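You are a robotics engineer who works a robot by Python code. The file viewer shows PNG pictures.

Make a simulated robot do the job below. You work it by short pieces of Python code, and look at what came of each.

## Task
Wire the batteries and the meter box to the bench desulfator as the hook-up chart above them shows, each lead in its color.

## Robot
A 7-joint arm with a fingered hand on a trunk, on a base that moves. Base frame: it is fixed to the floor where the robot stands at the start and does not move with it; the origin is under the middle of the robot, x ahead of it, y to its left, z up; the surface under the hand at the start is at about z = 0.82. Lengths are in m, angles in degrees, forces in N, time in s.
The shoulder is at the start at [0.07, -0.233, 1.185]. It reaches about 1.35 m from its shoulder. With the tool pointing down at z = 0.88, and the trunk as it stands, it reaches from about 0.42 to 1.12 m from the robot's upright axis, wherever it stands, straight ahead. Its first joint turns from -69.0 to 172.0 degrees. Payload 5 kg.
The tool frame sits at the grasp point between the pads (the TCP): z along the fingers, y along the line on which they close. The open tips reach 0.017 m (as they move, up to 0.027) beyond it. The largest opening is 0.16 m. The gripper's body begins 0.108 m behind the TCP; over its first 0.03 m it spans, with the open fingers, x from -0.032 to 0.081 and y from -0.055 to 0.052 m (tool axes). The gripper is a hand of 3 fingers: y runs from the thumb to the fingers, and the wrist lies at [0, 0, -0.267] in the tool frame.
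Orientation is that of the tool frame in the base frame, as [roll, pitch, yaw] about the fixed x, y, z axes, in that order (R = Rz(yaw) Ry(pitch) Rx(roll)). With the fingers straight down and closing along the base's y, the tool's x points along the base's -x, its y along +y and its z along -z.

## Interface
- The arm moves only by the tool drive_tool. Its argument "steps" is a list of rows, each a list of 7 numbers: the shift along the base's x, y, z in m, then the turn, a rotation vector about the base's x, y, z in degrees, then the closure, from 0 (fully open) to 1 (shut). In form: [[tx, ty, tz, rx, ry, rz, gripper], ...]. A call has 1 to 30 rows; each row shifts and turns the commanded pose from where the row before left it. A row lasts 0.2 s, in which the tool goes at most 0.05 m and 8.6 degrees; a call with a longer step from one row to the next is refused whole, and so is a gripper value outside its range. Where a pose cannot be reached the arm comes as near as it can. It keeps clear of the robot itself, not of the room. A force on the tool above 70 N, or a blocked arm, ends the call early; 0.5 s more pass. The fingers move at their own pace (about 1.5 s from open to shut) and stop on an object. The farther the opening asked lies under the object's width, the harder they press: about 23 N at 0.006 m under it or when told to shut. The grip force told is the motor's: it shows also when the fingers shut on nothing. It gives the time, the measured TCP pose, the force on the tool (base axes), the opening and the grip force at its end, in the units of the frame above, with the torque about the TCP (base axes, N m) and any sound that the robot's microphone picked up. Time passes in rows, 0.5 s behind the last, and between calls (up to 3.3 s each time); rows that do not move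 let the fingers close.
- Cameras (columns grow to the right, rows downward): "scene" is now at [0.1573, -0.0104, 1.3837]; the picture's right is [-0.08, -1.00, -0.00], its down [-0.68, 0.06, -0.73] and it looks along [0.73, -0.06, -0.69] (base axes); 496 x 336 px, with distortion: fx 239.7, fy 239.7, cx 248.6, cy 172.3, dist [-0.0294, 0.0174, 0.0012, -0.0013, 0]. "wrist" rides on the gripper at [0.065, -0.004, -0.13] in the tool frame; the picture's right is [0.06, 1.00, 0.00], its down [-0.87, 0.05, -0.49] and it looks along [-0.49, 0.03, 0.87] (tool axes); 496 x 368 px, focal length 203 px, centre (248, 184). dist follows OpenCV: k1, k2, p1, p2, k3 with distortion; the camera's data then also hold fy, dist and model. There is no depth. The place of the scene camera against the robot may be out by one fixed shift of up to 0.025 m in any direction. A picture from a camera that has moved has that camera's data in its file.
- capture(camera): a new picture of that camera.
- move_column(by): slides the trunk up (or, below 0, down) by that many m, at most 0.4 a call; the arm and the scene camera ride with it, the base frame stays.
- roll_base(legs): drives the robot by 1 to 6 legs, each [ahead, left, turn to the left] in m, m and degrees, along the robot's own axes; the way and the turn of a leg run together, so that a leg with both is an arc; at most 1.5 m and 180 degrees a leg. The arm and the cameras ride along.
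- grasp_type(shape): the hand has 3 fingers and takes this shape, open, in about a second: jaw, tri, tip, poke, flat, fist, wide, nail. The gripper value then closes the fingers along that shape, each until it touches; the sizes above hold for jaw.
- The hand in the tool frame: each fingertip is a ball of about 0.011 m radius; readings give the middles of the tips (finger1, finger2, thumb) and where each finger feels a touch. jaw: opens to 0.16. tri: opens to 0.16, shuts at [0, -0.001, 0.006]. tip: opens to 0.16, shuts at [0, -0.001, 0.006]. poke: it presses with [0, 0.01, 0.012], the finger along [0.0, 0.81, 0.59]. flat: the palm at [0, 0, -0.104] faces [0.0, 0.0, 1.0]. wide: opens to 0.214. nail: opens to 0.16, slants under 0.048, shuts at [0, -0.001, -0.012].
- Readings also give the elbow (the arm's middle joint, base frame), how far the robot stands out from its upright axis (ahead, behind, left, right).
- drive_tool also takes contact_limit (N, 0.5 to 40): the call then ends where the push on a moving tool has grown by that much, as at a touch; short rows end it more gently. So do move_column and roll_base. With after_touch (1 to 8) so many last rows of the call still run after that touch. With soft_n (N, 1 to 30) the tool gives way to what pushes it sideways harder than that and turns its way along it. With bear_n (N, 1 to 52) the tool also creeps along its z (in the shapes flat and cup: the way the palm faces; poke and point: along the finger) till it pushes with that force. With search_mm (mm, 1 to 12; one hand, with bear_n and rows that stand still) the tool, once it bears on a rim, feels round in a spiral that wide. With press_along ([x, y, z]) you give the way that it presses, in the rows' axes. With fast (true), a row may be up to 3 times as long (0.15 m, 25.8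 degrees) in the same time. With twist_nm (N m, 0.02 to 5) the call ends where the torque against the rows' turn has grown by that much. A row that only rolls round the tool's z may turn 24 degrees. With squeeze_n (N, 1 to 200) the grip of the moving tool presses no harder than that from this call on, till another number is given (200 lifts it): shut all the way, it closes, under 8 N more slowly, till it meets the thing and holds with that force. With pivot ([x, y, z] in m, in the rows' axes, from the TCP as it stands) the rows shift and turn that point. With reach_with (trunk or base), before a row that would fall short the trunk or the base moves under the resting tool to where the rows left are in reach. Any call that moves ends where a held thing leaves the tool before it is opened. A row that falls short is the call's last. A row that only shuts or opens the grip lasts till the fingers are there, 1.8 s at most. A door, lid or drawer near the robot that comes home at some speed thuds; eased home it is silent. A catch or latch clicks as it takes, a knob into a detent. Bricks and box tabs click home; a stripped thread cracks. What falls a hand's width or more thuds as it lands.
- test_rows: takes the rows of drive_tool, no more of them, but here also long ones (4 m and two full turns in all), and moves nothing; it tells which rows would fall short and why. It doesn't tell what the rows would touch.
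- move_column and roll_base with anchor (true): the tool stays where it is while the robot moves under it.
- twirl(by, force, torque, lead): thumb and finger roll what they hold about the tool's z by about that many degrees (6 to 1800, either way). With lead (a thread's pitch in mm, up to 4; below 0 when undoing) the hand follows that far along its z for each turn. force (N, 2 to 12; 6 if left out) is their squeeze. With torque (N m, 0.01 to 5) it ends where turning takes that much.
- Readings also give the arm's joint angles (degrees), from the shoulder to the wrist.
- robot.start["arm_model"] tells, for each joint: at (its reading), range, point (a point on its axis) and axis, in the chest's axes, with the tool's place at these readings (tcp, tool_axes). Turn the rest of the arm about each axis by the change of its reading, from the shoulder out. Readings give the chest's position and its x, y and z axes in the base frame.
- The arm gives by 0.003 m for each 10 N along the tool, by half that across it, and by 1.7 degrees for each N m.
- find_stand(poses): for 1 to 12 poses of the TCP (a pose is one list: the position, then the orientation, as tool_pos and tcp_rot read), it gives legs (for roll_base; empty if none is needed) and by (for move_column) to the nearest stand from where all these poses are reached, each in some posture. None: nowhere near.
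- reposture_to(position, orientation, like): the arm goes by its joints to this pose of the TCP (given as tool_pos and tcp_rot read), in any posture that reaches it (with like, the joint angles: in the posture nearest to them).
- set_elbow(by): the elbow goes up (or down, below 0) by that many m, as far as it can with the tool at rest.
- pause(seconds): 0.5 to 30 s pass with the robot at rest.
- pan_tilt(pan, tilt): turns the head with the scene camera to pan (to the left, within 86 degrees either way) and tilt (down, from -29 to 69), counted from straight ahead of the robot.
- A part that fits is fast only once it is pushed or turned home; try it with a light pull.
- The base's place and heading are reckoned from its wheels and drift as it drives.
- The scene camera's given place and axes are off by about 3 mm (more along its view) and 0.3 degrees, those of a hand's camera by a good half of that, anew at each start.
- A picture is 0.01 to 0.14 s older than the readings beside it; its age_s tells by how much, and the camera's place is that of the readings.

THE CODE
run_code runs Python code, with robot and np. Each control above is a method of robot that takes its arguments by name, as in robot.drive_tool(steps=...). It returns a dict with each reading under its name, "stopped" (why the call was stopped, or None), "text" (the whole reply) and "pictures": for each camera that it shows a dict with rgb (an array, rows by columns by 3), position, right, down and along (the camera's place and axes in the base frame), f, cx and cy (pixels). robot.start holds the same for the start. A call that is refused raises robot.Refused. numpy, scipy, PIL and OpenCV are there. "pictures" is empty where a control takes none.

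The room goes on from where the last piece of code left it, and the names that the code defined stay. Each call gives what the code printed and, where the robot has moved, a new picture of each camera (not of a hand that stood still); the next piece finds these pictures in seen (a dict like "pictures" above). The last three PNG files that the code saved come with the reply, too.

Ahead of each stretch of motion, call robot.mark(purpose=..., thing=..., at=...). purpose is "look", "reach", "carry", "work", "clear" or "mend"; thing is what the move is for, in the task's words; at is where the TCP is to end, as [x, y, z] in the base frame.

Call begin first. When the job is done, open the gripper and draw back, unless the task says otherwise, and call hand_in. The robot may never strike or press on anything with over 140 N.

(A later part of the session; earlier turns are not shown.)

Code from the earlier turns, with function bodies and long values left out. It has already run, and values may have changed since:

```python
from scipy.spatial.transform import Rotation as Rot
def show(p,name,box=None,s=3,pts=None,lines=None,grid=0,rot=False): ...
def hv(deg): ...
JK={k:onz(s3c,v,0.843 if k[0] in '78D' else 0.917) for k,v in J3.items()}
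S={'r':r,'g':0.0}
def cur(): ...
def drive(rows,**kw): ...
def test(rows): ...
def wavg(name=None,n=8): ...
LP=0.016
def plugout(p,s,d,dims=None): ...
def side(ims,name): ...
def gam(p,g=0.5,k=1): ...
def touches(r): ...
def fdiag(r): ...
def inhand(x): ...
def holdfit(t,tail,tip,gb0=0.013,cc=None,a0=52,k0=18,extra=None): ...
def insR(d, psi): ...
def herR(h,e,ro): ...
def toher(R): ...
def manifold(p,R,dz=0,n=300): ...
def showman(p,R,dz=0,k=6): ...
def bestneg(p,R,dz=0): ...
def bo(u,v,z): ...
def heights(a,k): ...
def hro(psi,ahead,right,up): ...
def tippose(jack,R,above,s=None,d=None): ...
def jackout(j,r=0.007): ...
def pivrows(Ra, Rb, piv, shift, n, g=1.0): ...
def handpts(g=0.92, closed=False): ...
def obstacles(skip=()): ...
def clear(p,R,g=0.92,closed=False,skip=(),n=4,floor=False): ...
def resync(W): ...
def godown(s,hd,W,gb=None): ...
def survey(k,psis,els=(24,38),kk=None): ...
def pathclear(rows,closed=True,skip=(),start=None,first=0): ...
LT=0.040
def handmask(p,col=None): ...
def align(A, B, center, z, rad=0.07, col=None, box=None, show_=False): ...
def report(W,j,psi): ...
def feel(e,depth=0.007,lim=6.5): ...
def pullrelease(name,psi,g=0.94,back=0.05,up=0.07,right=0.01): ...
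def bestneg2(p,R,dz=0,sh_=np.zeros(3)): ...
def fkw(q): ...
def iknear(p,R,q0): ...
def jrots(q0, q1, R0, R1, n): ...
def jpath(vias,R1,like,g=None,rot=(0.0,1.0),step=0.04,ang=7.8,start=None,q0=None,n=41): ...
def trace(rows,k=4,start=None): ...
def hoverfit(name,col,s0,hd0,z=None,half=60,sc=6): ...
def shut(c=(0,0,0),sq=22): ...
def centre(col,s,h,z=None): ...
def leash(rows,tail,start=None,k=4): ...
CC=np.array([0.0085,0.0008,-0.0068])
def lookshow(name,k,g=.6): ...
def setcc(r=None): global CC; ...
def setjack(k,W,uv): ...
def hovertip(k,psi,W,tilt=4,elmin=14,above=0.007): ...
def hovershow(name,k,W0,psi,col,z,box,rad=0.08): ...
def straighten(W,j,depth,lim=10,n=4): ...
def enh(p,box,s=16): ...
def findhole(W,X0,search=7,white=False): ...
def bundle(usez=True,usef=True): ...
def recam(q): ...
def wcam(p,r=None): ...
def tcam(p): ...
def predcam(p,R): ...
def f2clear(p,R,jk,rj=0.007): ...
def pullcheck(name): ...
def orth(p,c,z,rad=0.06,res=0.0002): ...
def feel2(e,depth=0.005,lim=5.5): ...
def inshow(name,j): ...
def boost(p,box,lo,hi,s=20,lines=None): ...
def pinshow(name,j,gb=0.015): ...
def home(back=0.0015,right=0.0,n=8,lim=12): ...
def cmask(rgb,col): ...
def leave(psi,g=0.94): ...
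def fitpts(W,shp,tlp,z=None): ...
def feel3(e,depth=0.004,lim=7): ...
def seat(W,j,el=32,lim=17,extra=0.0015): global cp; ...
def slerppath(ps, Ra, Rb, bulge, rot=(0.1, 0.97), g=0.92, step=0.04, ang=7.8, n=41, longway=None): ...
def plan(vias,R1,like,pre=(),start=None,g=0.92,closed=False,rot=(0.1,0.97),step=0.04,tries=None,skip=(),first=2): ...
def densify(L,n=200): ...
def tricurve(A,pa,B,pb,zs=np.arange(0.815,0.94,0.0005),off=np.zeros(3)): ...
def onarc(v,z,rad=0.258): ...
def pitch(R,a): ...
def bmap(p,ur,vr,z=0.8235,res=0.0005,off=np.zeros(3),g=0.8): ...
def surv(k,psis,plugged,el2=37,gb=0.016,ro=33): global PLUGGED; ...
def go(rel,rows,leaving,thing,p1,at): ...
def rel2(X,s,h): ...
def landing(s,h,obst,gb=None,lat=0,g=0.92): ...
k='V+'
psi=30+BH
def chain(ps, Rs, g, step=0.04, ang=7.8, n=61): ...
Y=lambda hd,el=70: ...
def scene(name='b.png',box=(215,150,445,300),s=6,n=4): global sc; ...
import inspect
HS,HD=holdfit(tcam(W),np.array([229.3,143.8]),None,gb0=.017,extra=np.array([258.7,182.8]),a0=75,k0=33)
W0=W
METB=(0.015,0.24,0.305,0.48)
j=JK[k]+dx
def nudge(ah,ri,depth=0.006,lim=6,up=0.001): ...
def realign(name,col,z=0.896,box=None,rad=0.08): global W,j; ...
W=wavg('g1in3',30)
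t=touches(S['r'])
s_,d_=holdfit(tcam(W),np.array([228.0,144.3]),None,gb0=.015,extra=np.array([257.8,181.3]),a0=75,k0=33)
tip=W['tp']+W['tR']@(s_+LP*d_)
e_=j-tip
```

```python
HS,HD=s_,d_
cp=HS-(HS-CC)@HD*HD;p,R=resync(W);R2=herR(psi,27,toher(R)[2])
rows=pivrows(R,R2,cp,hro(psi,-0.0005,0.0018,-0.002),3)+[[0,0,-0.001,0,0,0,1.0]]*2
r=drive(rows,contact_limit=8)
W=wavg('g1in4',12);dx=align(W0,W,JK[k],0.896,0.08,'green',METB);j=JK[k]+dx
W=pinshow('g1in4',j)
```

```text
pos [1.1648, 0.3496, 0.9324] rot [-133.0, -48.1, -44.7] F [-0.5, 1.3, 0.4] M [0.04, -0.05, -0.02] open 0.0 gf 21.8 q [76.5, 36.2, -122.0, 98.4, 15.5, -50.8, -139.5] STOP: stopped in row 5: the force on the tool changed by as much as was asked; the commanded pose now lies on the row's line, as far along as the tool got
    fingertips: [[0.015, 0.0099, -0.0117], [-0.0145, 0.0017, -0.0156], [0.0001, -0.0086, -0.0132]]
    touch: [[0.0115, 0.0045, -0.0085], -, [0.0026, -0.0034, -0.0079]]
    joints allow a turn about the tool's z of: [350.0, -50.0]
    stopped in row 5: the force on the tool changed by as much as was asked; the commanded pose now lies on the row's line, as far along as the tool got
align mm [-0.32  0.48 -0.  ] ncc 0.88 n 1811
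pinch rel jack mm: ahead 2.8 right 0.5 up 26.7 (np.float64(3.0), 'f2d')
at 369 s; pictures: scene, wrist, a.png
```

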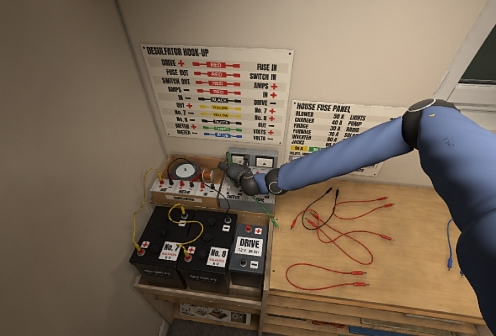

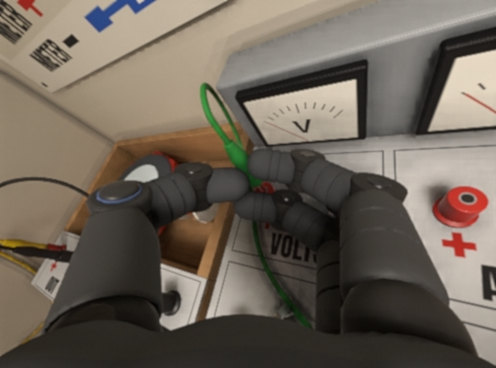

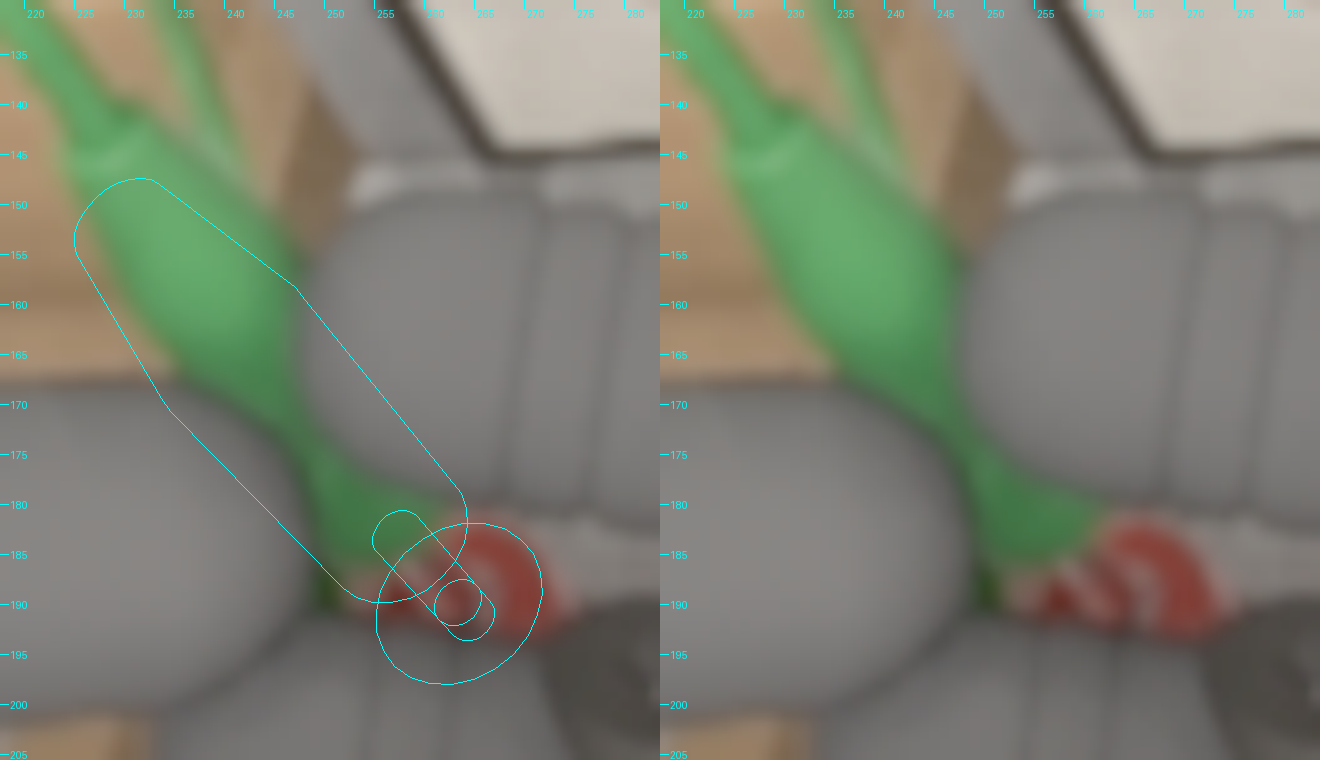

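```python
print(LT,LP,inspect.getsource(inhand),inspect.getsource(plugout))
W=wavg('g1in4',30);setcc()
s_,d_=holdfit(tcam(W),np.array([228.6,142.8]),None,gb0=.012,extra=np.array([255.4,180.2]),a0=70,k0=33)
tip=W['tp']+W['tR']@(s_+LP*d_);e_=j-tip;dw=W['tR']@d_;print(e_@hv(psi)*1e3,e_@hv(psi-90)*1e3,-e_[2]*1e3,np.degrees(dw@hv(psi)),np.degrees(dw@hv(psi-90)))
side([show(gam(W,.5),None,(218,130,284,206),10,grid=5,lines=jackout(j)[:2]+list(plugout(tcam(W),s_,d_))),show(gam(W,.5),None,(246,172,280,206),20,grid=5)],'a.png')
```

```text
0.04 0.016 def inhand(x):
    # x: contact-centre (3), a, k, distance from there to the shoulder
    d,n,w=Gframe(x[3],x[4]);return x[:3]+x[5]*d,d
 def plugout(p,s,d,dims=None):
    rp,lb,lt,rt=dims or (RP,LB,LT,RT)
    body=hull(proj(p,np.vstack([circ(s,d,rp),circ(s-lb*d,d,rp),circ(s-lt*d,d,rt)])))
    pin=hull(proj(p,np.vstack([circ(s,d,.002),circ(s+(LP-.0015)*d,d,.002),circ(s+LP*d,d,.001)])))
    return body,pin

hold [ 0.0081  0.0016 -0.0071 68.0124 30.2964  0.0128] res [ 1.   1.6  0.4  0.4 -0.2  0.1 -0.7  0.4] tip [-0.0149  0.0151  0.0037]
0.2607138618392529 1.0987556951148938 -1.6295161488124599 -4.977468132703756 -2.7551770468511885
at 369 s; pictures: a.png
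```

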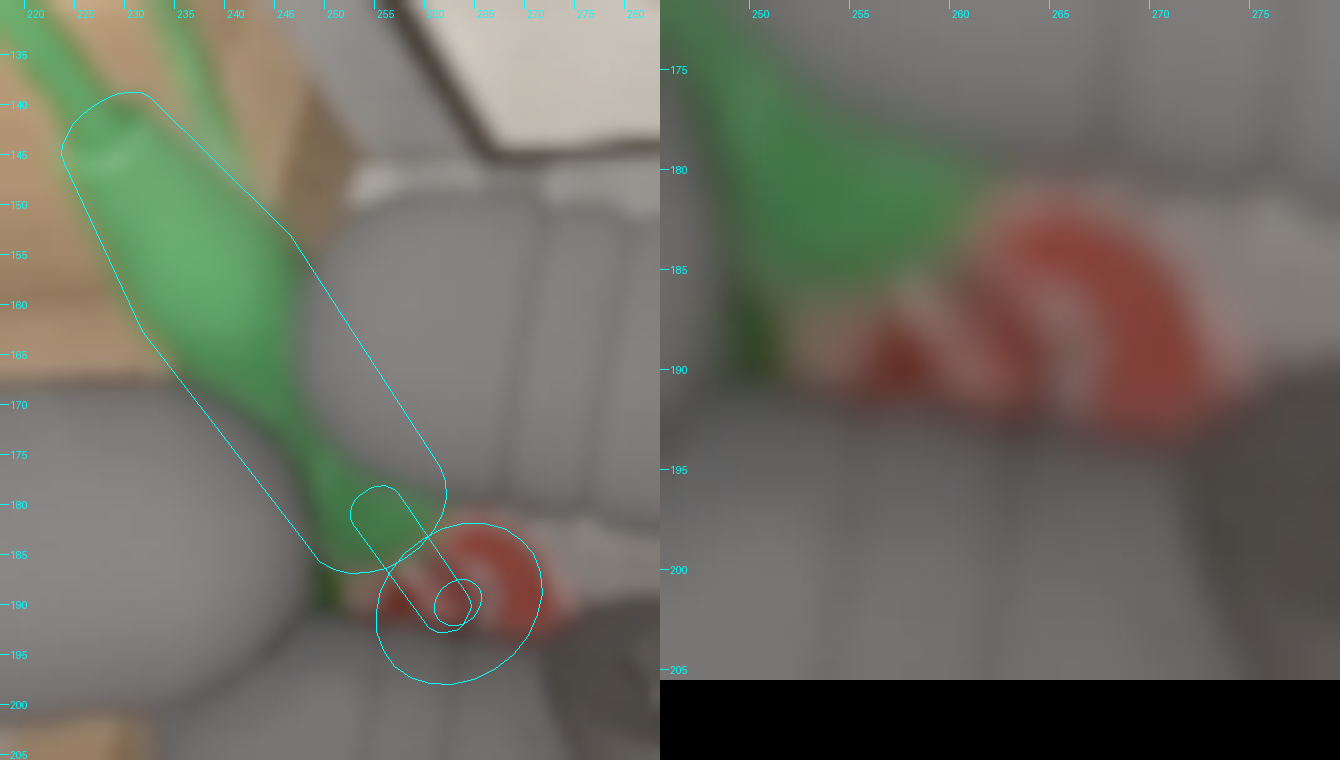

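```python
HS,HD=s_,d_
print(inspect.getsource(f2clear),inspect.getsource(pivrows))
cp=HS-(HS-CC)@HD*HD;gb=(HS-CC)@HD;print(gb)
for el in (32,37,42,47,52):
    R2=herR(psi,el,toher(W['tR'])[2]);pb=j+[0,0,gb]-R2@cp
    print(el,f2clear(pb,R2,j),clear(pb,R2,closed=True,skip=(k,)))
```

```text
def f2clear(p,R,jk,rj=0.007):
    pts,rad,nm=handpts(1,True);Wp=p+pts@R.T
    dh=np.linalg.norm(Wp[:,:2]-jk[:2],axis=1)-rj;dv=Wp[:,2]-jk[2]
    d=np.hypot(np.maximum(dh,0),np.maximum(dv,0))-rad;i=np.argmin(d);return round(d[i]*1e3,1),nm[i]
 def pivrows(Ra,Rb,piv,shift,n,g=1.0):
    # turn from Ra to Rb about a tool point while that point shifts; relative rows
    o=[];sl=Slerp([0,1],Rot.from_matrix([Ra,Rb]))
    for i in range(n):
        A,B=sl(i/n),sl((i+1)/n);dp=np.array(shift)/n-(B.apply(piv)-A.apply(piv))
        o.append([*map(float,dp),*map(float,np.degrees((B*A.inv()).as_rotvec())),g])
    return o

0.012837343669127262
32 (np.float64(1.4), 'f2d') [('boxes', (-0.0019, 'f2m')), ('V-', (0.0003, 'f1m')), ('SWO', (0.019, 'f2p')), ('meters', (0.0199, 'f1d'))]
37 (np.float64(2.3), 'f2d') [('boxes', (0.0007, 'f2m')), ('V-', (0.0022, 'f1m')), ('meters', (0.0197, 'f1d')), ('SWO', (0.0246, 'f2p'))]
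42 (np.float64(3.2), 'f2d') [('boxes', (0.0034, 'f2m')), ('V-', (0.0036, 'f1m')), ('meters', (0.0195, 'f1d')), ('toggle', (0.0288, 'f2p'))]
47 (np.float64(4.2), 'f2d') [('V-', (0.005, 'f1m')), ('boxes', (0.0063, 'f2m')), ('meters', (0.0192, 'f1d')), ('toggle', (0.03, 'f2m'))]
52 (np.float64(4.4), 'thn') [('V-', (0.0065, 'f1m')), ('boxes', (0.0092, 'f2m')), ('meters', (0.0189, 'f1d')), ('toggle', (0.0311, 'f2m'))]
at 369 s; pictures: none, as the robot has not moved
```

```python
p,R=resync(W);R2=herR(psi,46,toher(R)[2]+1.5)
rows=pivrows(R,R2,cp,hro(psi,-0.003,-0.0008,-0.003),6)+[[0,0,-0.0015,0,0,0,1.0]]*11
test(rows)
r=drive(rows,contact_limit=17);print([l for l in r['text'].split('\n') if 'heard' in l])
W=wavg('g1in5',12);dx=align(W0,W,JK[k],0.896,0.08,'green',METB);j=JK[k]+dx
W=pinshow('g1in5',j,gb=0.0128)
```

```text
17 every row is in reach
fingertips at the last pose, as now bent (base frame): [[1.159, 0.332, 0.926], [1.138, 0.352, 0.914], [1.153, 0.355, 0.925]]
pos [1.1592, 0.3466, 0.926] rot [-150.9, -35.0, -33.1] F [-3.3, 0.6, -2.7] M [0.02, -0.14, -0.01] open 0.0 gf 22.7 q [77.3, 36.6, -108.1, 97.1, -26.8, -42.5, -116.2] STOP: stopped in row 13: the force on the tool changed by as much as was asked; the commanded pose now lies on the row's line, as far along as the tool got
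    fingertips: [[0.0151, 0.0111, -0.0118], [-0.0145, 0.0017, -0.0156], [0.0001, -0.0086, -0.0132]]
    touch: [[0.0117, 0.0038, -0.0064], -, [0.0047, -0.0038, -0.007]]
    joints allow a turn about the tool's z of: [340.0, -80.0]
    stopped in row 13: the force on the tool changed by as much as was asked; the commanded pose now lies on the row's line, as far along as the tool got
[]
align mm [ 0.02 -0.59 -0.  ] ncc 0.84 n 1296
pinch rel jack mm: ahead -1.0 right 0.8 up 21.8 (np.float64(8.3), 'f2d')
at 372 s; pictures: scene, wrist, a.png
```

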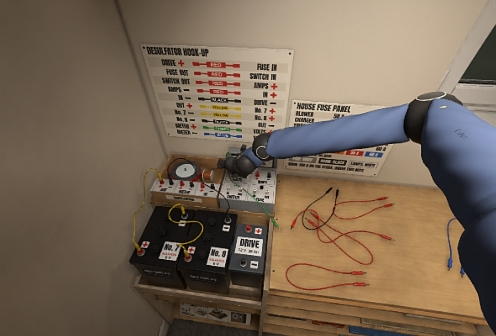

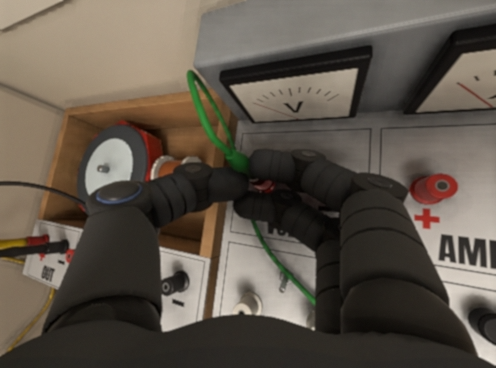

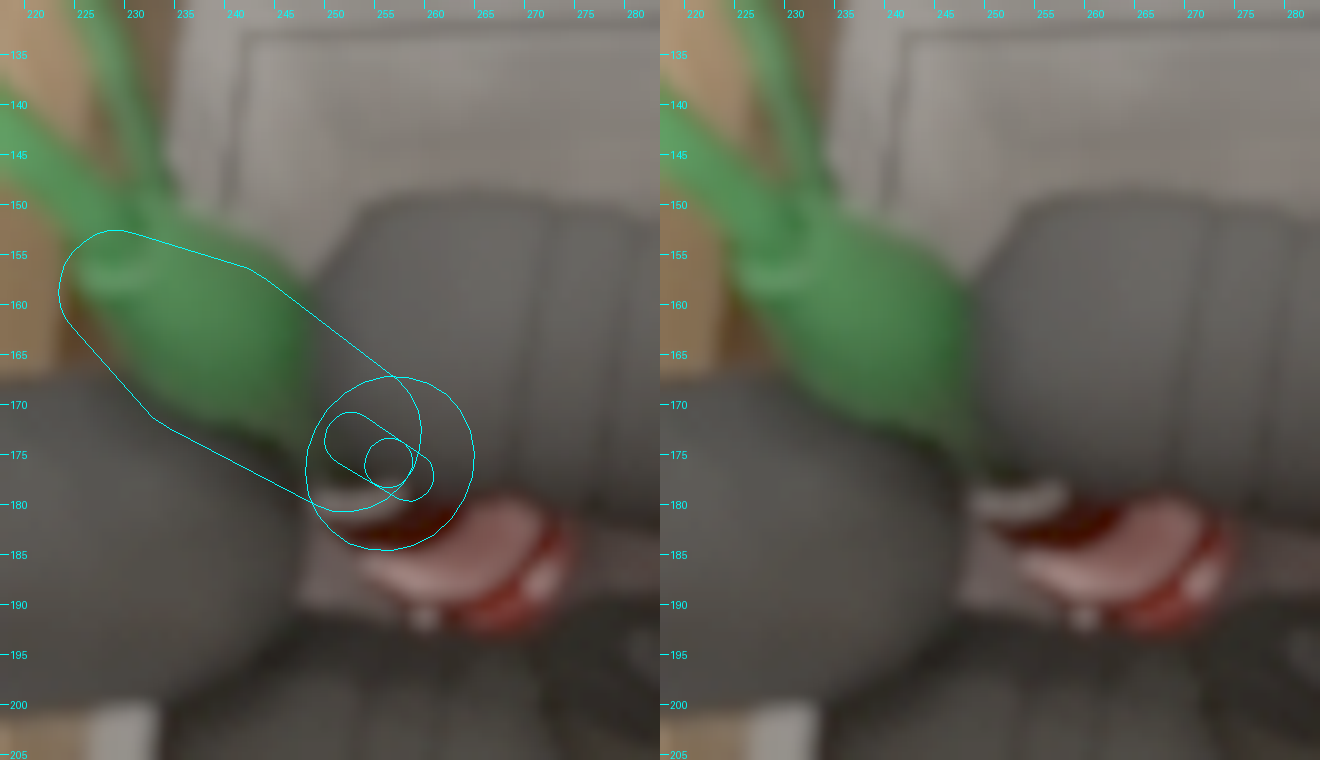

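```python
p,R=resync(W);R2=herR(psi,toher(R)[1]-3,toher(R)[2])
rows=pivrows(R,R2,cp,hro(psi,-0.0015,-0.0003,-0.001),2)+[[0,0,-0.0015,0,0,0,1.0]]*10
r=drive(rows,contact_limit=19);print([l for l in r['text'].split('\n') if 'heard' in l])
W=wavg('g1in6',12);dx=align(W0,W,JK[k],0.896,0.08,'green',METB);j=JK[k]+dx
W=pinshow('g1in6',j,gb=0.0128)
```

```text
pos [1.1582, 0.3486, 0.9252] rot [-147.9, -37.1, -35.3] F [-1.0, -2.5, 0.5] M [0.03, -0.1, -0.03] open 0.0 gf 22.6 q [76.6, 37.0, -109.4, 97.8, -20.6, -44.9, -119.4] STOP: stopped in row 11: the force on the tool changed by as much as was asked; the commanded pose now lies on the row's line, as far along as the tool got
    fingertips: [[0.0151, 0.0111, -0.0118], [-0.0145, 0.0017, -0.0156], [0.0001, -0.0086, -0.0132]]
    touch: [[0.0121, 0.005, -0.0072], -, [0.0046, -0.0031, -0.0065]]
    joints allow a turn about the tool's z of: [320.0, -80.0]
    stopped in row 11: the force on the tool changed by as much as was asked; the commanded pose now lies on the row's line, as far along as the tool got
[]
align mm [-0.39  1.78 -0.  ] ncc 0.87 n 1157
pinch rel jack mm: ahead -1.6 right 0.5 up 20.7 (np.float64(7.2), 'f2d')
at 375 s; pictures: scene, wrist, a.png
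```

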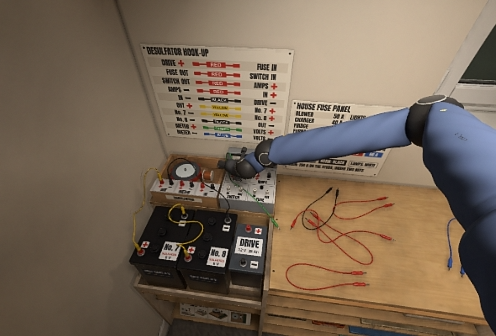

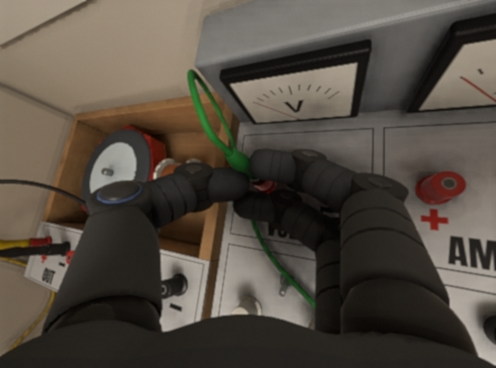

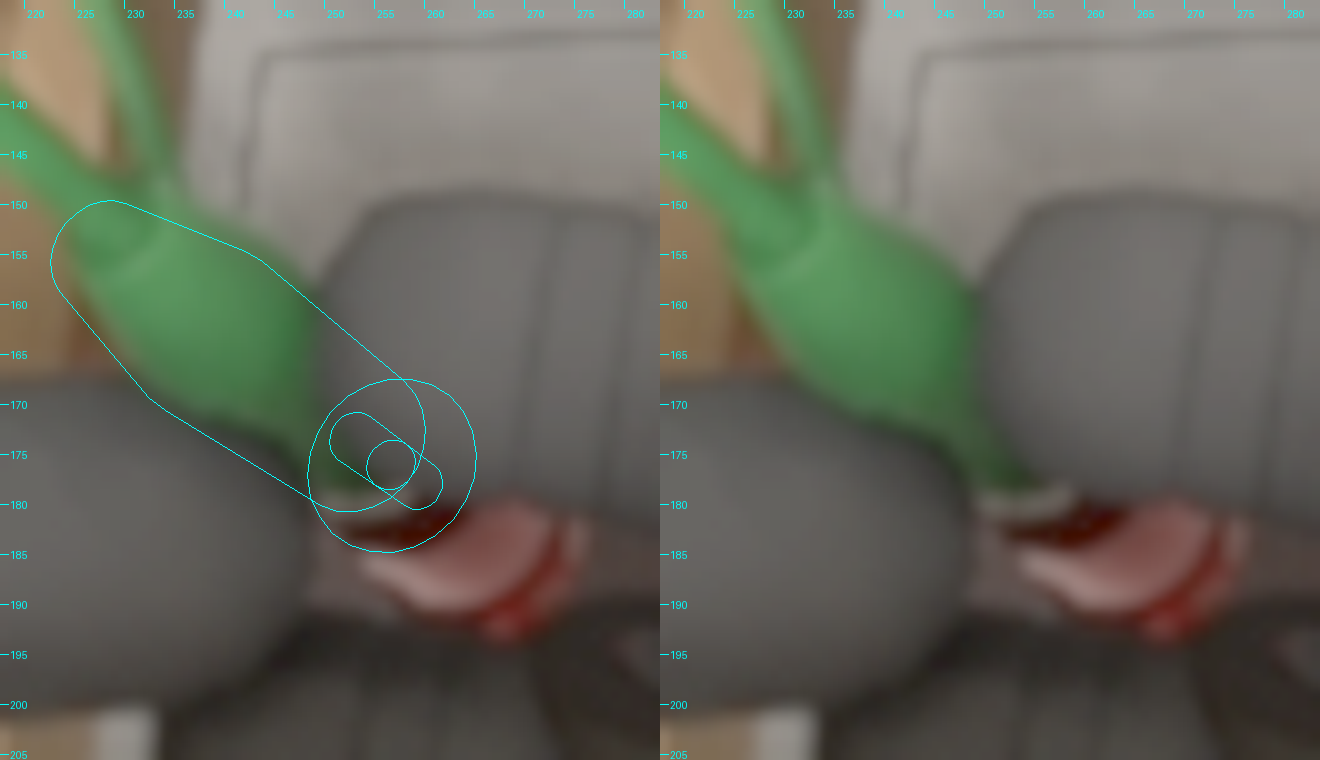

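```python
r=drive([[0,0,0,0,0,0,1.0]]*5,bear_n=14,press_along=[0,0,-1]);print(r['text'])
W=wavg('g1in7',12);dx=align(W0,W,JK[k],0.896,0.08,'green',METB);j=JK[k]+dx
W=pinshow('g1in7',j,gb=0.0128)
```

```text
pos [1.1587, 0.3492, 0.9237] rot [-147.9, -36.9, -35.2] F [-0.9, -3.2, 15.3] M [-0.07, -0.1, 0.02] open 0.0 gf 21.9 q [76.4, 36.9, -109.3, 97.5, -20.6, -44.6, -119.4] STOP: None
    mean force: [0.03, -2.3, 11.99]
    fingertips: [[0.0151, 0.0111, -0.0118], [-0.0145, 0.0017, -0.0156], [0.0001, -0.0086, -0.0132]]
    touch: [[0.0117, 0.0051, -0.0055], -, [0.0042, -0.0033, -0.0067]]
    joints allow a turn about the tool's z of: [320.0, -80.0]
clock: 376.0
tool_pos: [1.1587, 0.3492, 0.9237]
tcp_rot: [-147.9, -36.9, -35.2]
ft_force: [-0.9, -3.2, 15.3]
mean force: [0.03, -2.3, 11.99]
moment: [-0.07, -0.1, 0.02]
opening: 0.0
gripper_force: 21.9
shape: nail
fingertips: [[0.0151, 0.0111, -0.0118], [-0.0145, 0.0017, -0.0156], [0.0001, -0.0086, -0.0132]]
touch: [[0.0117, 0.0051, -0.0055], -, [0.0042, -0.0033, -0.0067]]
joint angles: [76.4, 36.9, -109.3, 97.5, -20.6, -44.6, -119.4]
elbow: [0.7567, -0.0817, 1.3629]
joints allow a turn about the tool's z of: [320.0, -80.0]
trunk travel left (down, up): [-0.878, 0.062]
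robot x, y, heading: [0.228, 0.4598, -0.1]
stands out: [0.944, 0.28, 0.28, 0.642]
chest position: [0.2368, 0.456, 1.487]
chest axes: [[1.0, 0.0013, -0.0034], [-0.0012, 1.0, 0.0039], [0.0034, -0.0039, 1.0]]
head pan, tilt: [-12.0, 44.0]
align mm [-0.17  0.9  -0.  ] ncc 0.85 n 1227
pinch rel jack mm: ahead -1.3 right 0.3 up 19.7 (np.float64(6.7), 'f2d')
at 376 s; pictures: scene, wrist, a.png
```

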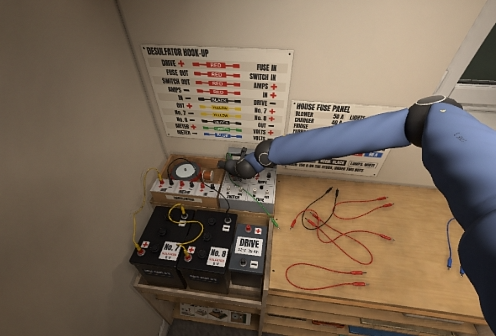

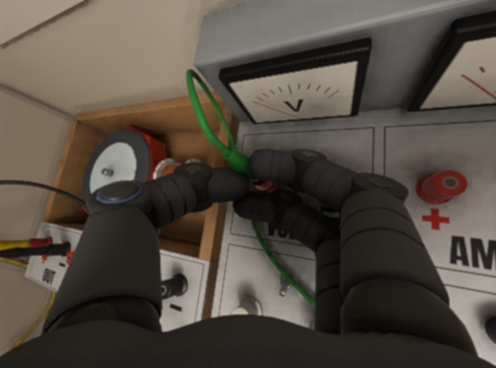

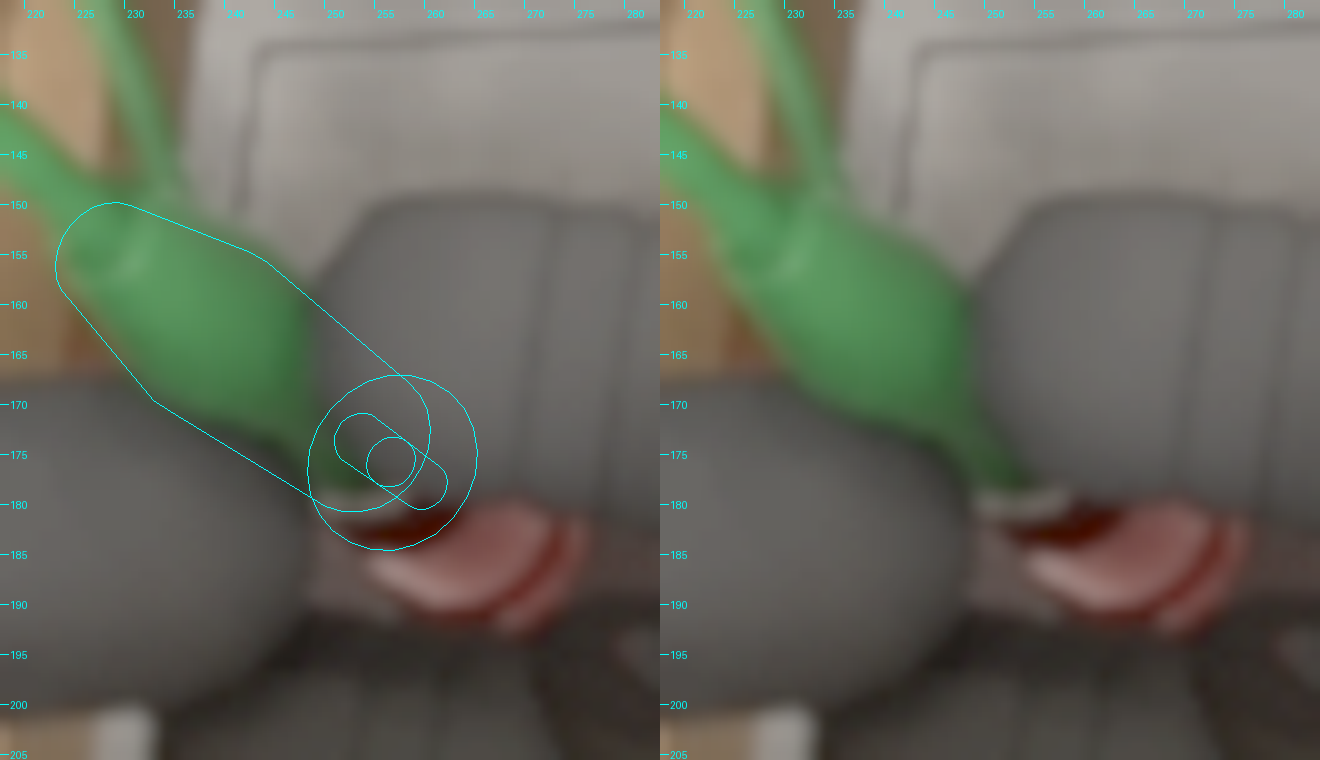

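```python
def holewrench(j,depth=0.003,base=(-0.6,0.2,-0.2),mb=(0,0.03,0.01)):
    r=S['r'];p=np.array(r['tool_pos']);F=np.array(r['ft_force'])-base;M=np.array(r['moment'])-mb
    Mh=M-np.cross(j-[0,0,depth]-p,F);print('F',np.round(F,1),'M at hole',np.round(Mh,3));return F,Mh
F,Mh=holewrench(j)
ax=np.array([Mh[0],Mh[1],0]);ax/=np.linalg.norm(ax)
p,R=cur();pv=j-[0,0,0.003]-p
rows=[[0,0,0,*map(float,ax*1.0),1.0]]*5+[[0,0,0,0,0,0,1.0]]*3
r=drive(rows,bear_n=15,press_along=[0,0,-1],pivot=list(map(float,pv)));print([l for l in r['text'].split('\n') if 'heard' in l or 'snap' in l])
W=wavg('g1in8',12);dx=align(W0,W,JK[k],0.896,0.08,'green',METB);j=JK[k]+dx
W=pinshow('g1in8',j,gb=0.0128);holewrench(j)
```

```text
F [-0.3 -3.4 15.5] M at hole [ 0.073 -0.11   0.017]
pos [1.158, 0.3491, 0.9203] rot [-142.8, -38.7, -38.3] F [0.1, -0.9, 16.4] M [-0.41, 0.08, 0.0] open 0.0 gf 22.0 q [75.4, 37.8, -111.8, 98.1, -10.4, -45.8, -124.6] STOP: None
    mean force: [0.96, -1.46, 12.34]
    fingertips: [[0.0151, 0.0111, -0.0118], [-0.0145, 0.0017, -0.0156], [0.0001, -0.0086, -0.0132]]
    touch: [[0.0117, 0.0038, -0.0063], -, [0.0042, -0.0046, -0.0076]]
    joints allow a turn about the tool's z of: [320.0, -70.0]
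[]
align mm [-0.47  1.12 -0.  ] ncc 0.80 n 1260
pinch rel jack mm: ahead -2.1 right 0.2 up 15.4 (np.float64(4.9), 'f2d')
F [ 0.7 -1.1 16.6] M at hole [-0.299  0.089 -0.012]
at 378 s; pictures: scene, wrist, a.png
```

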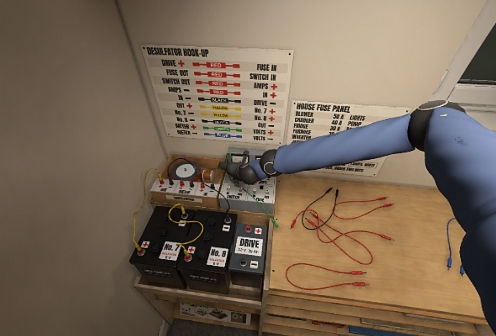

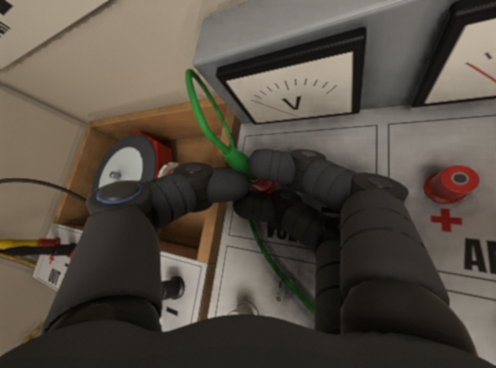

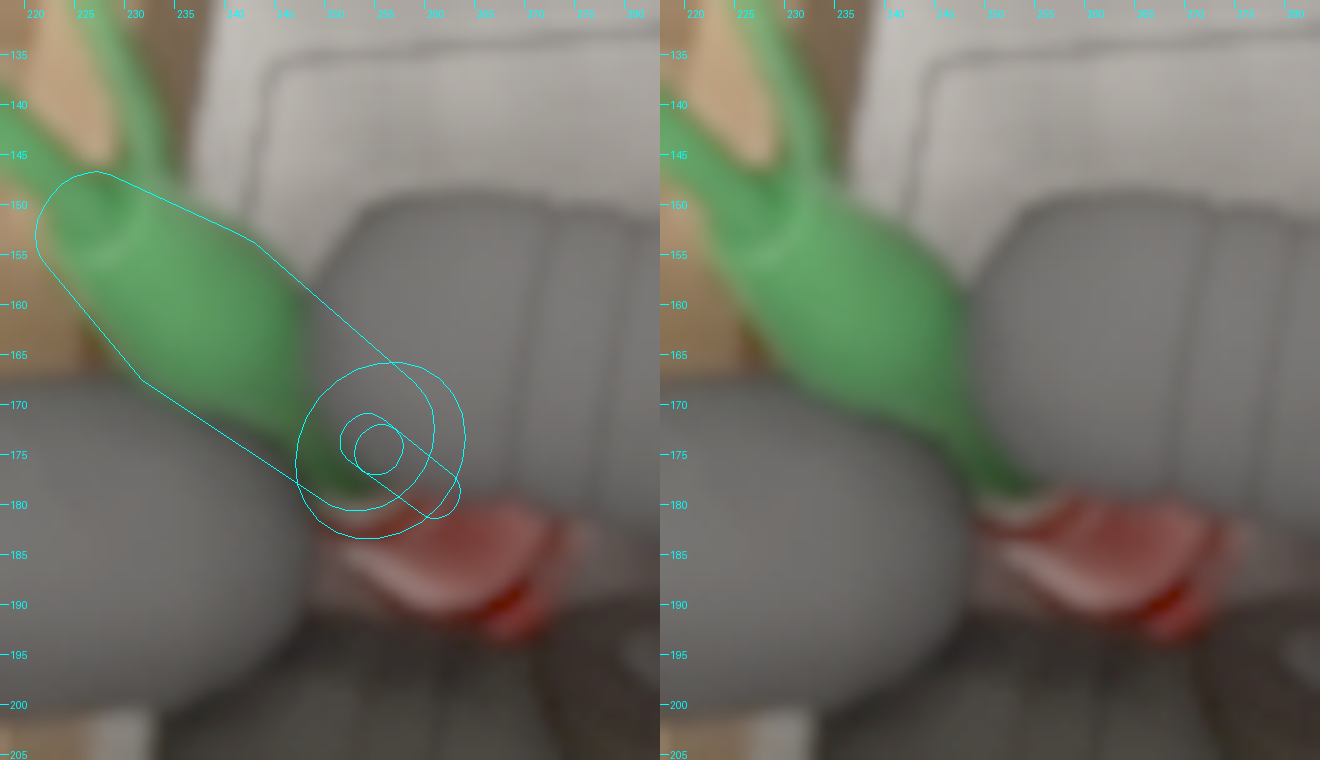

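```python
p,R=resync(W);print(toher(R),psi)
print(clear(p-dx,R,closed=True,skip=(k,)))
pts,rad,nm=handpts(1,True);Wp=p-dx+pts@R.T
for n_ in('f1m','f2m','f2p','f1p','f2d'):
    idx=[i for i in range(len(nm)) if nm[i]==n_];i=min(idx,key=lambda i:Wp[i,2]-rad[i]);d=Wp[i]-JK[k];print(n_,np.round([d@hv(psi),d@hv(psi-90),Wp[i,2]-rad[i]],4))
d=JK['V-']-JK[k];print(d@hv(psi),d@hv(psi-90))
pw=p-dx+R@cp
for dps in(-10,0,10):
  for el,ro in((39,33),(43,33),(47,33),(39,28),(43,28)):
    R2=herR(psi+dps,el,ro);pb=JK[k]+[0,0,0.012]-R2@cp
    print(dps,el,ro,f2clear(pb,R2,JK[k]),clear(pb,R2,closed=True,skip=(k,),n=3))
```

```text
[12.1097 38.3859 36.9698] 10.7
[('V-', (0.0029, 'f1m')), ('boxes', (0.0038, 'f2m')), ('meters', (0.021, 'f1d')), ('SWO', (0.0258, 'f2p'))]
f1m [-0.0213  0.0307  0.9151]
f2m [-0.0333  0.0054  0.9008]
f2p [-0.0716  0.0283  0.9085]
f1p [-0.058   0.0498  0.925 ]
f2d [-0.0333  0.0054  0.9021]
-0.024931836144340188 0.044957307304491156
-10 39 33 (np.float64(2.6), 'f2d') [('boxes', (0.0009, 'f2m')), ('V-', (0.0033, 'f1m')), ('toggle', (0.0147, 'f2p'))]
-10 43 33 (np.float64(3.3), 'f2d') [('boxes', (0.0032, 'f2m')), ('V-', (0.0043, 'f1m')), ('toggle', (0.0172, 'f2p'))]
-10 47 33 (np.float64(3.5), 'thn') [('V-', (0.0054, 'f1m')), ('boxes', (0.0055, 'f2m')), ('toggle', (0.0196, 'f2p'))]
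-10 39 28 (np.float64(2.1), 'f2d') [('boxes', (0.0015, 'f2m')), ('V-', (0.0044, 'f1m')), ('toggle', (0.0194, 'f2p'))]
-10 43 28 (np.float64(2.8), 'thn') [('boxes', (0.0037, 'f2m')), ('V-', (0.0054, 'f1m')), ('meters', (0.0204, 'f1d'))]
0 39 33 (np.float64(2.6), 'f2d') [('boxes', (0.0009, 'f2m')), ('V-', (0.0019, 'f1m')), ('meters', (0.0191, 'f1d'))]
0 43 33 (np.float64(3.3), 'f2d') [('V-', (0.003, 'f1m')), ('boxes', (0.0032, 'f2m')), ('meters', (0.0189, 'f1d'))]
0 47 33 (np.float64(3.5), 'thn') [('V-', (0.0042, 'f1m')), ('boxes', (0.0055, 'f2m')), ('meters', (0.0187, 'f1d'))]
0 39 28 (np.float64(2.1), 'f2d') [('boxes', (0.0015, 'f2m')), ('V-', (0.0037, 'f1m')), ('meters', (0.0186, 'f1d'))]
0 43 28 (np.float64(2.8), 'thn') [('boxes', (0.0037, 'f2m')), ('V-', (0.0048, 'f1m')), ('meters', (0.0183, 'f1d'))]
10 39 33 (np.float64(2.6), 'f2d') [('boxes', (0.0009, 'f2m')), ('V-', (0.0025, 'f1m')), ('meters', (0.0152, 'f1m'))]
10 43 33 (np.float64(3.3), 'f2d') [('boxes', (0.0032, 'f2m')), ('V-', (0.0036, 'f1m')), ('meters', (0.0152, 'f1m'))]
10 47 33 (np.float64(3.5), 'thn') [('V-', (0.0047, 'f1m')), ('boxes', (0.0055, 'f2m')), ('meters', (0.0151, 'f1m'))]
10 39 28 (np.float64(2.1), 'f2d') [('boxes', (0.0015, 'f2m')), ('V-', (0.0047, 'f2m')), ('meters', (0.0133, 'f1m'))]
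10 43 28 (np.float64(2.8), 'thn') [('boxes', (0.0037, 'f2m')), ('V-', (0.0057, 'f2m')), ('meters', (0.0131, 'f1m'))]
at 378 s; pictures: none, as the robot has not moved
```

```python
p,R=cur();R2=herR(psi-7,43.5,31)
w=np.degrees((Rot.from_matrix(R2)*Rot.from_matrix(R).inv()).as_rotvec());print(w)
rows=[[0,0,0,*map(float,w/5),1.0]]*5+[[0,0,0,0,0,0,1.0]]*2
r=drive(rows,bear_n=16,press_along=[0,0,-1],pivot=list(map(float,R@cp)));print([l for l in r['text'].split('\n') if 'heard' in l or 'snap' in l])
W=wavg('g1in9',12);dx=align(W0,W,JK[k],0.896,0.08,'green',METB);j=JK[k]+dx
W=pinshow('g1in9',j,gb=0.0128);holewrench(j)
```

```text
[-5.2196  4.3793 -4.5491]
pos [1.1586, 0.3495, 0.9176] rot [-150.4, -38.4, -38.2] F [1.2, -0.4, 16.7] M [-0.01, -0.12, 0.05] open 0.0 gf 22.0 q [74.8, 35.0, -106.9, 96.7, -26.4, -50.2, -114.9] STOP: None
    mean force: [0.7, -0.2, 16.43]
    fingertips: [[0.0151, 0.0111, -0.0118], [-0.0145, 0.0017, -0.0156], [0.0001, -0.0086, -0.0132]]
    touch: [[0.0117, 0.0041, -0.0069], -, [0.0045, -0.0034, -0.0058]]
    joints allow a turn about the tool's z of: [300.0, -90.0]
    heard: snap
['heard: snap']
align mm [-0.1   0.29 -0.  ] ncc 0.79 n 1309
pinch rel jack mm: ahead -1.9 right -0.8 up 12.9 (np.float64(4.5), 'thn')
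F [ 1.8 -0.6 16.9] M at hole [ 0.117 -0.109  0.028]
at 380 s; pictures: scene, wrist, a.png
```

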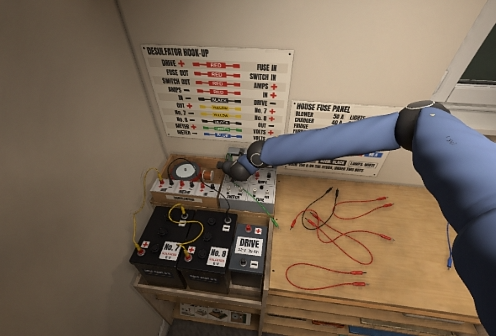

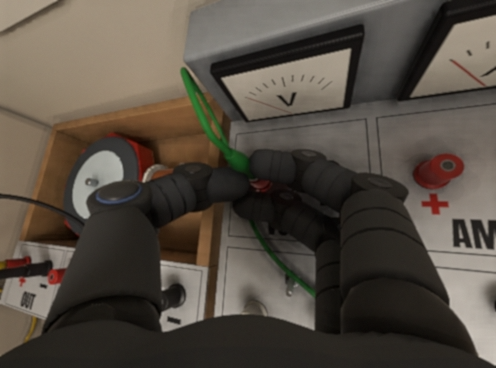

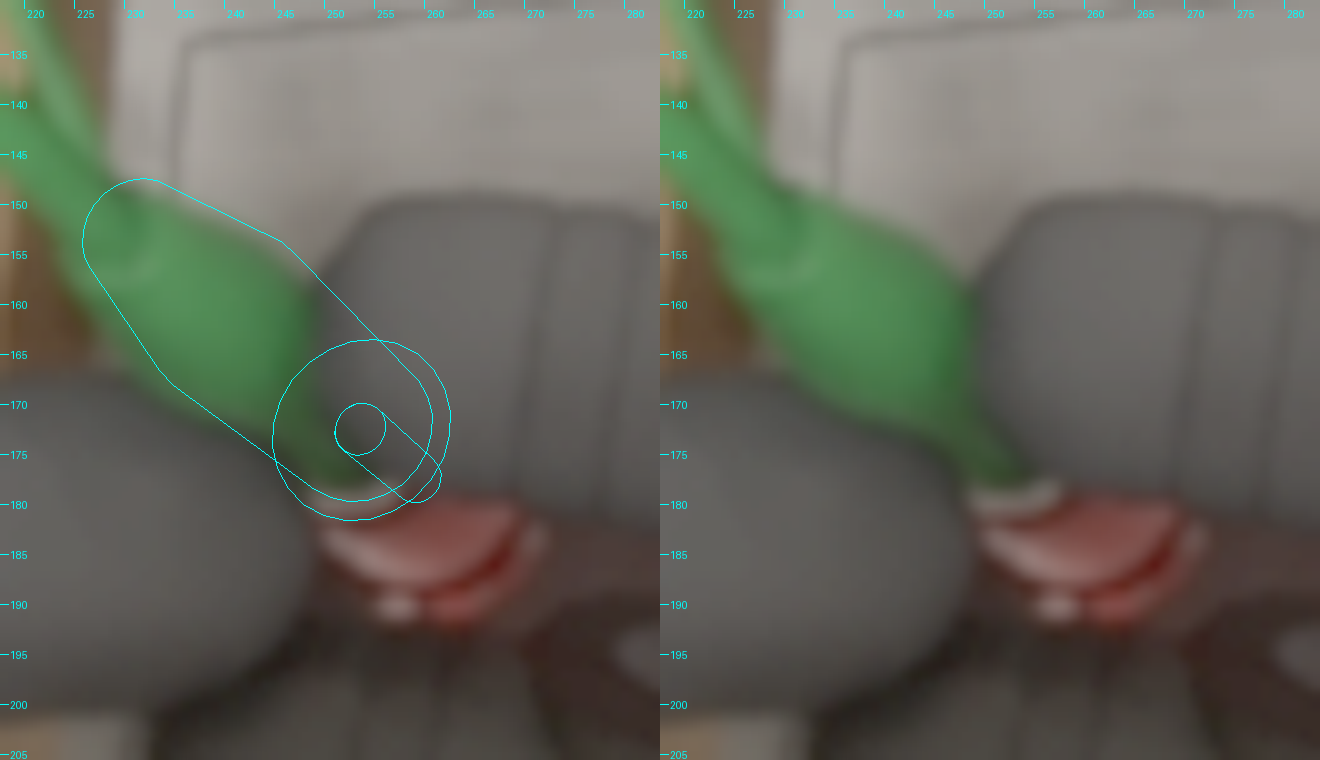

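```python
def pullcheck(name,n=14):
    p,R=cur();F0=max(S['r']['ft_force'][2],0)
    robot.mark(purpose="work", thing="light pull on the plug in "+name, at=list(map(float,p+[0,0,.003])))
    r=robot.drive_tool(steps=[[0,0,0.0012,0,0,0,1.0]]*n+[[0,0,0,0,0,0,1.0]]*2,contact_limit=min(F0+3,22));S['r']=r
    print('pull: F0 %.1f rose %.1f mm'%(F0,(r['tool_pos'][2]-p[2])*1e3),'F',r['ft_force'],[l for l in r['text'].split('\n') if l.startswith(('mean','heard'))],r['stopped'] if r['stopped'] else 'NOT STOPPED')
    return r
r=pullcheck('VOLTS+',12)
W=wavg('g1in10',12);dx=align(W0,W,JK[k],0.896,0.08,'green',METB);j=JK[k]+dx
W=pinshow('g1in10',j,gb=0.0128)
Sx=scene('b.png',(215,150,325,260),8,12)
```

```text
pull: F0 16.7 rose 5.9 mm F [-0.8, 1.9, -7.8] ['mean force: [-0.46, 2.51, -7.86]'] NOT STOPPED
align mm [-1.68 -0.12 -0.  ] ncc 0.84 n 1182
pinch rel jack mm: ahead -3.2 right 0.1 up 18.9 (np.float64(7.4), 'f2d')
noise 0.7161227304924603
at 383 s; pictures: scene, wrist, a.png, b.png
```

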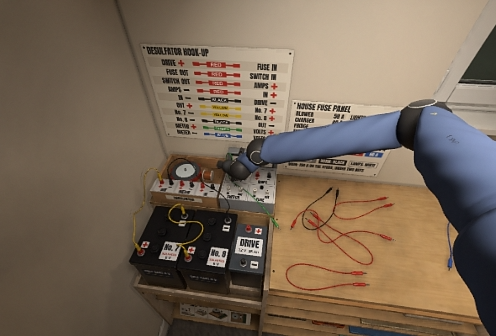

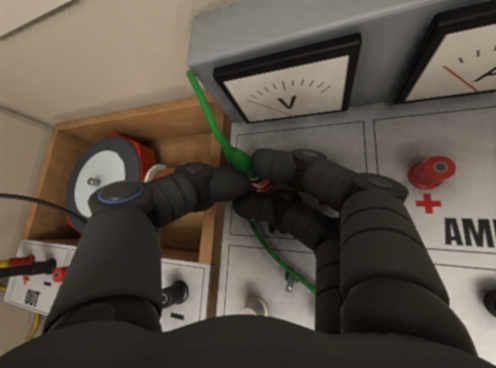

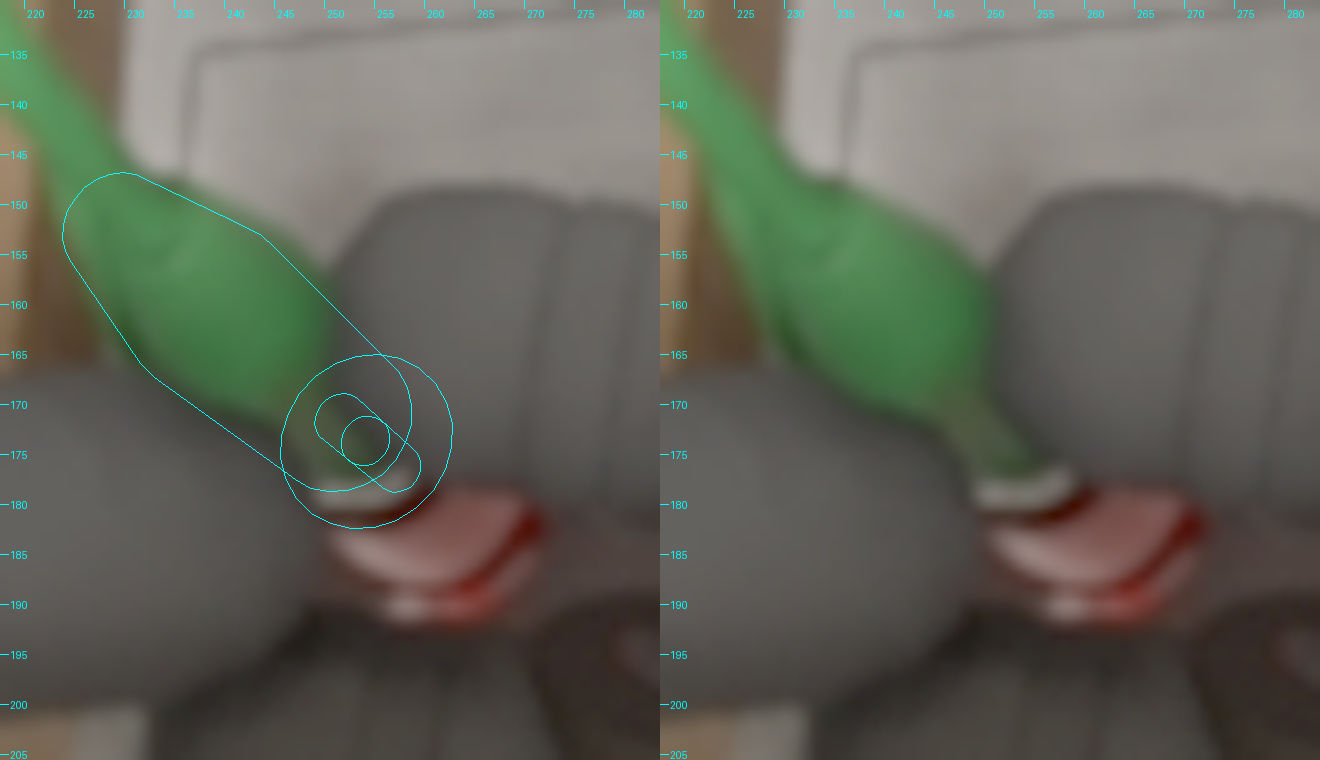

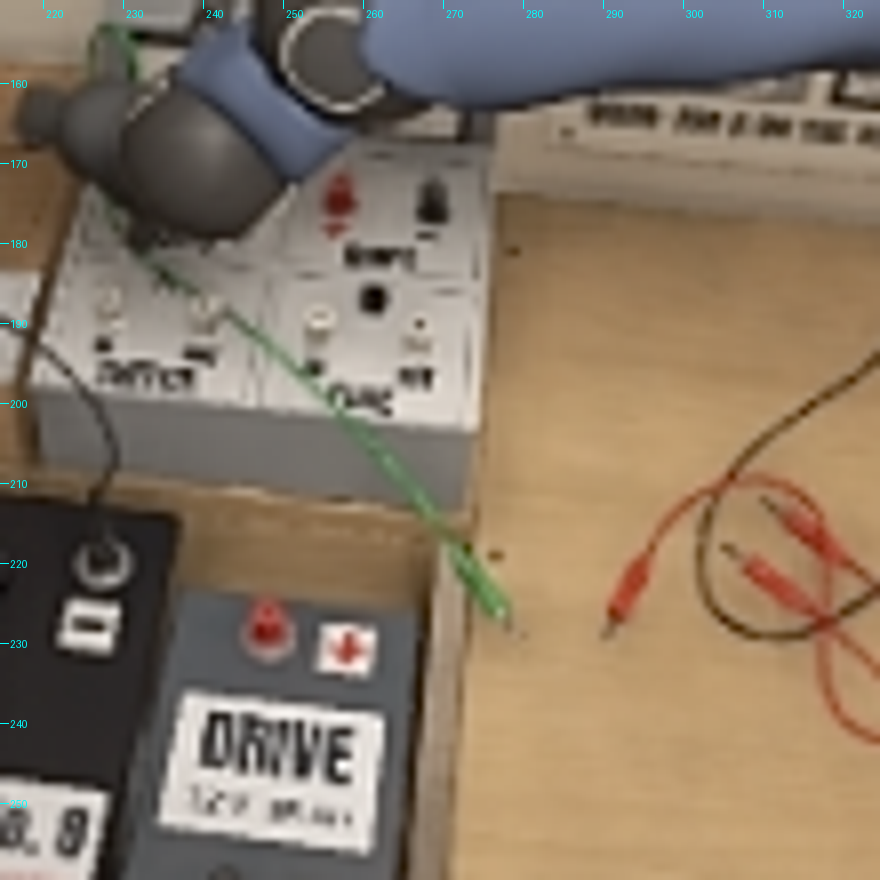

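```python
robot.mark(purpose="work", thing="press the green plug home in VOLTS+", at=list(map(float,cur()[0]-[0,0,0.006])))
b=hro(psi,0.0003,0,0)
r=drive([[float(b[0]),float(b[1]),-0.0015,0,0,0,1.0]]*3+[[0,0,0,0,0,0,1.0]]*5,bear_n=15,press_along=[0,0,-1])
W=wavg('g1in11',12);dx=align(W0,W,JK[k],0.896,0.08,'green',METB);j=JK[k]+dx
W=pinshow('g1in11',j,gb=0.0128);holewrench(j)
```

```text
pos [1.1588, 0.3484, 0.9193] rot [-150.7, -38.5, -38.3] F [-4.0, -0.7, 14.4] M [-0.04, -0.08, -0.02] open 0.0 gf 21.8 q [74.8, 34.9, -106.6, 96.5, -27.0, -50.2, -114.7] STOP: None
    mean force: [-3.85, -1.03, 15.53]
    fingertips: [[0.0146, 0.0119, -0.0119], [-0.015, 0.0024, -0.0144], [-0.0001, -0.0088, -0.0133]]
    touch: [[0.0135, 0.0045, -0.0052], -, [0.0044, -0.0032, -0.0062]]
    joints allow a turn about the tool's z of: [300.0, -90.0]
align mm [-0.32  0.64 -0.  ] ncc 0.81 n 1254
pinch rel jack mm: ahead -1.6 right 0.3 up 15.0 (np.float64(4.6), 'f2d')
F [-3.4 -0.9 14.6] M at hole [ 0.053 -0.12  -0.009]
at 384 s; pictures: scene, wrist, a.png
```

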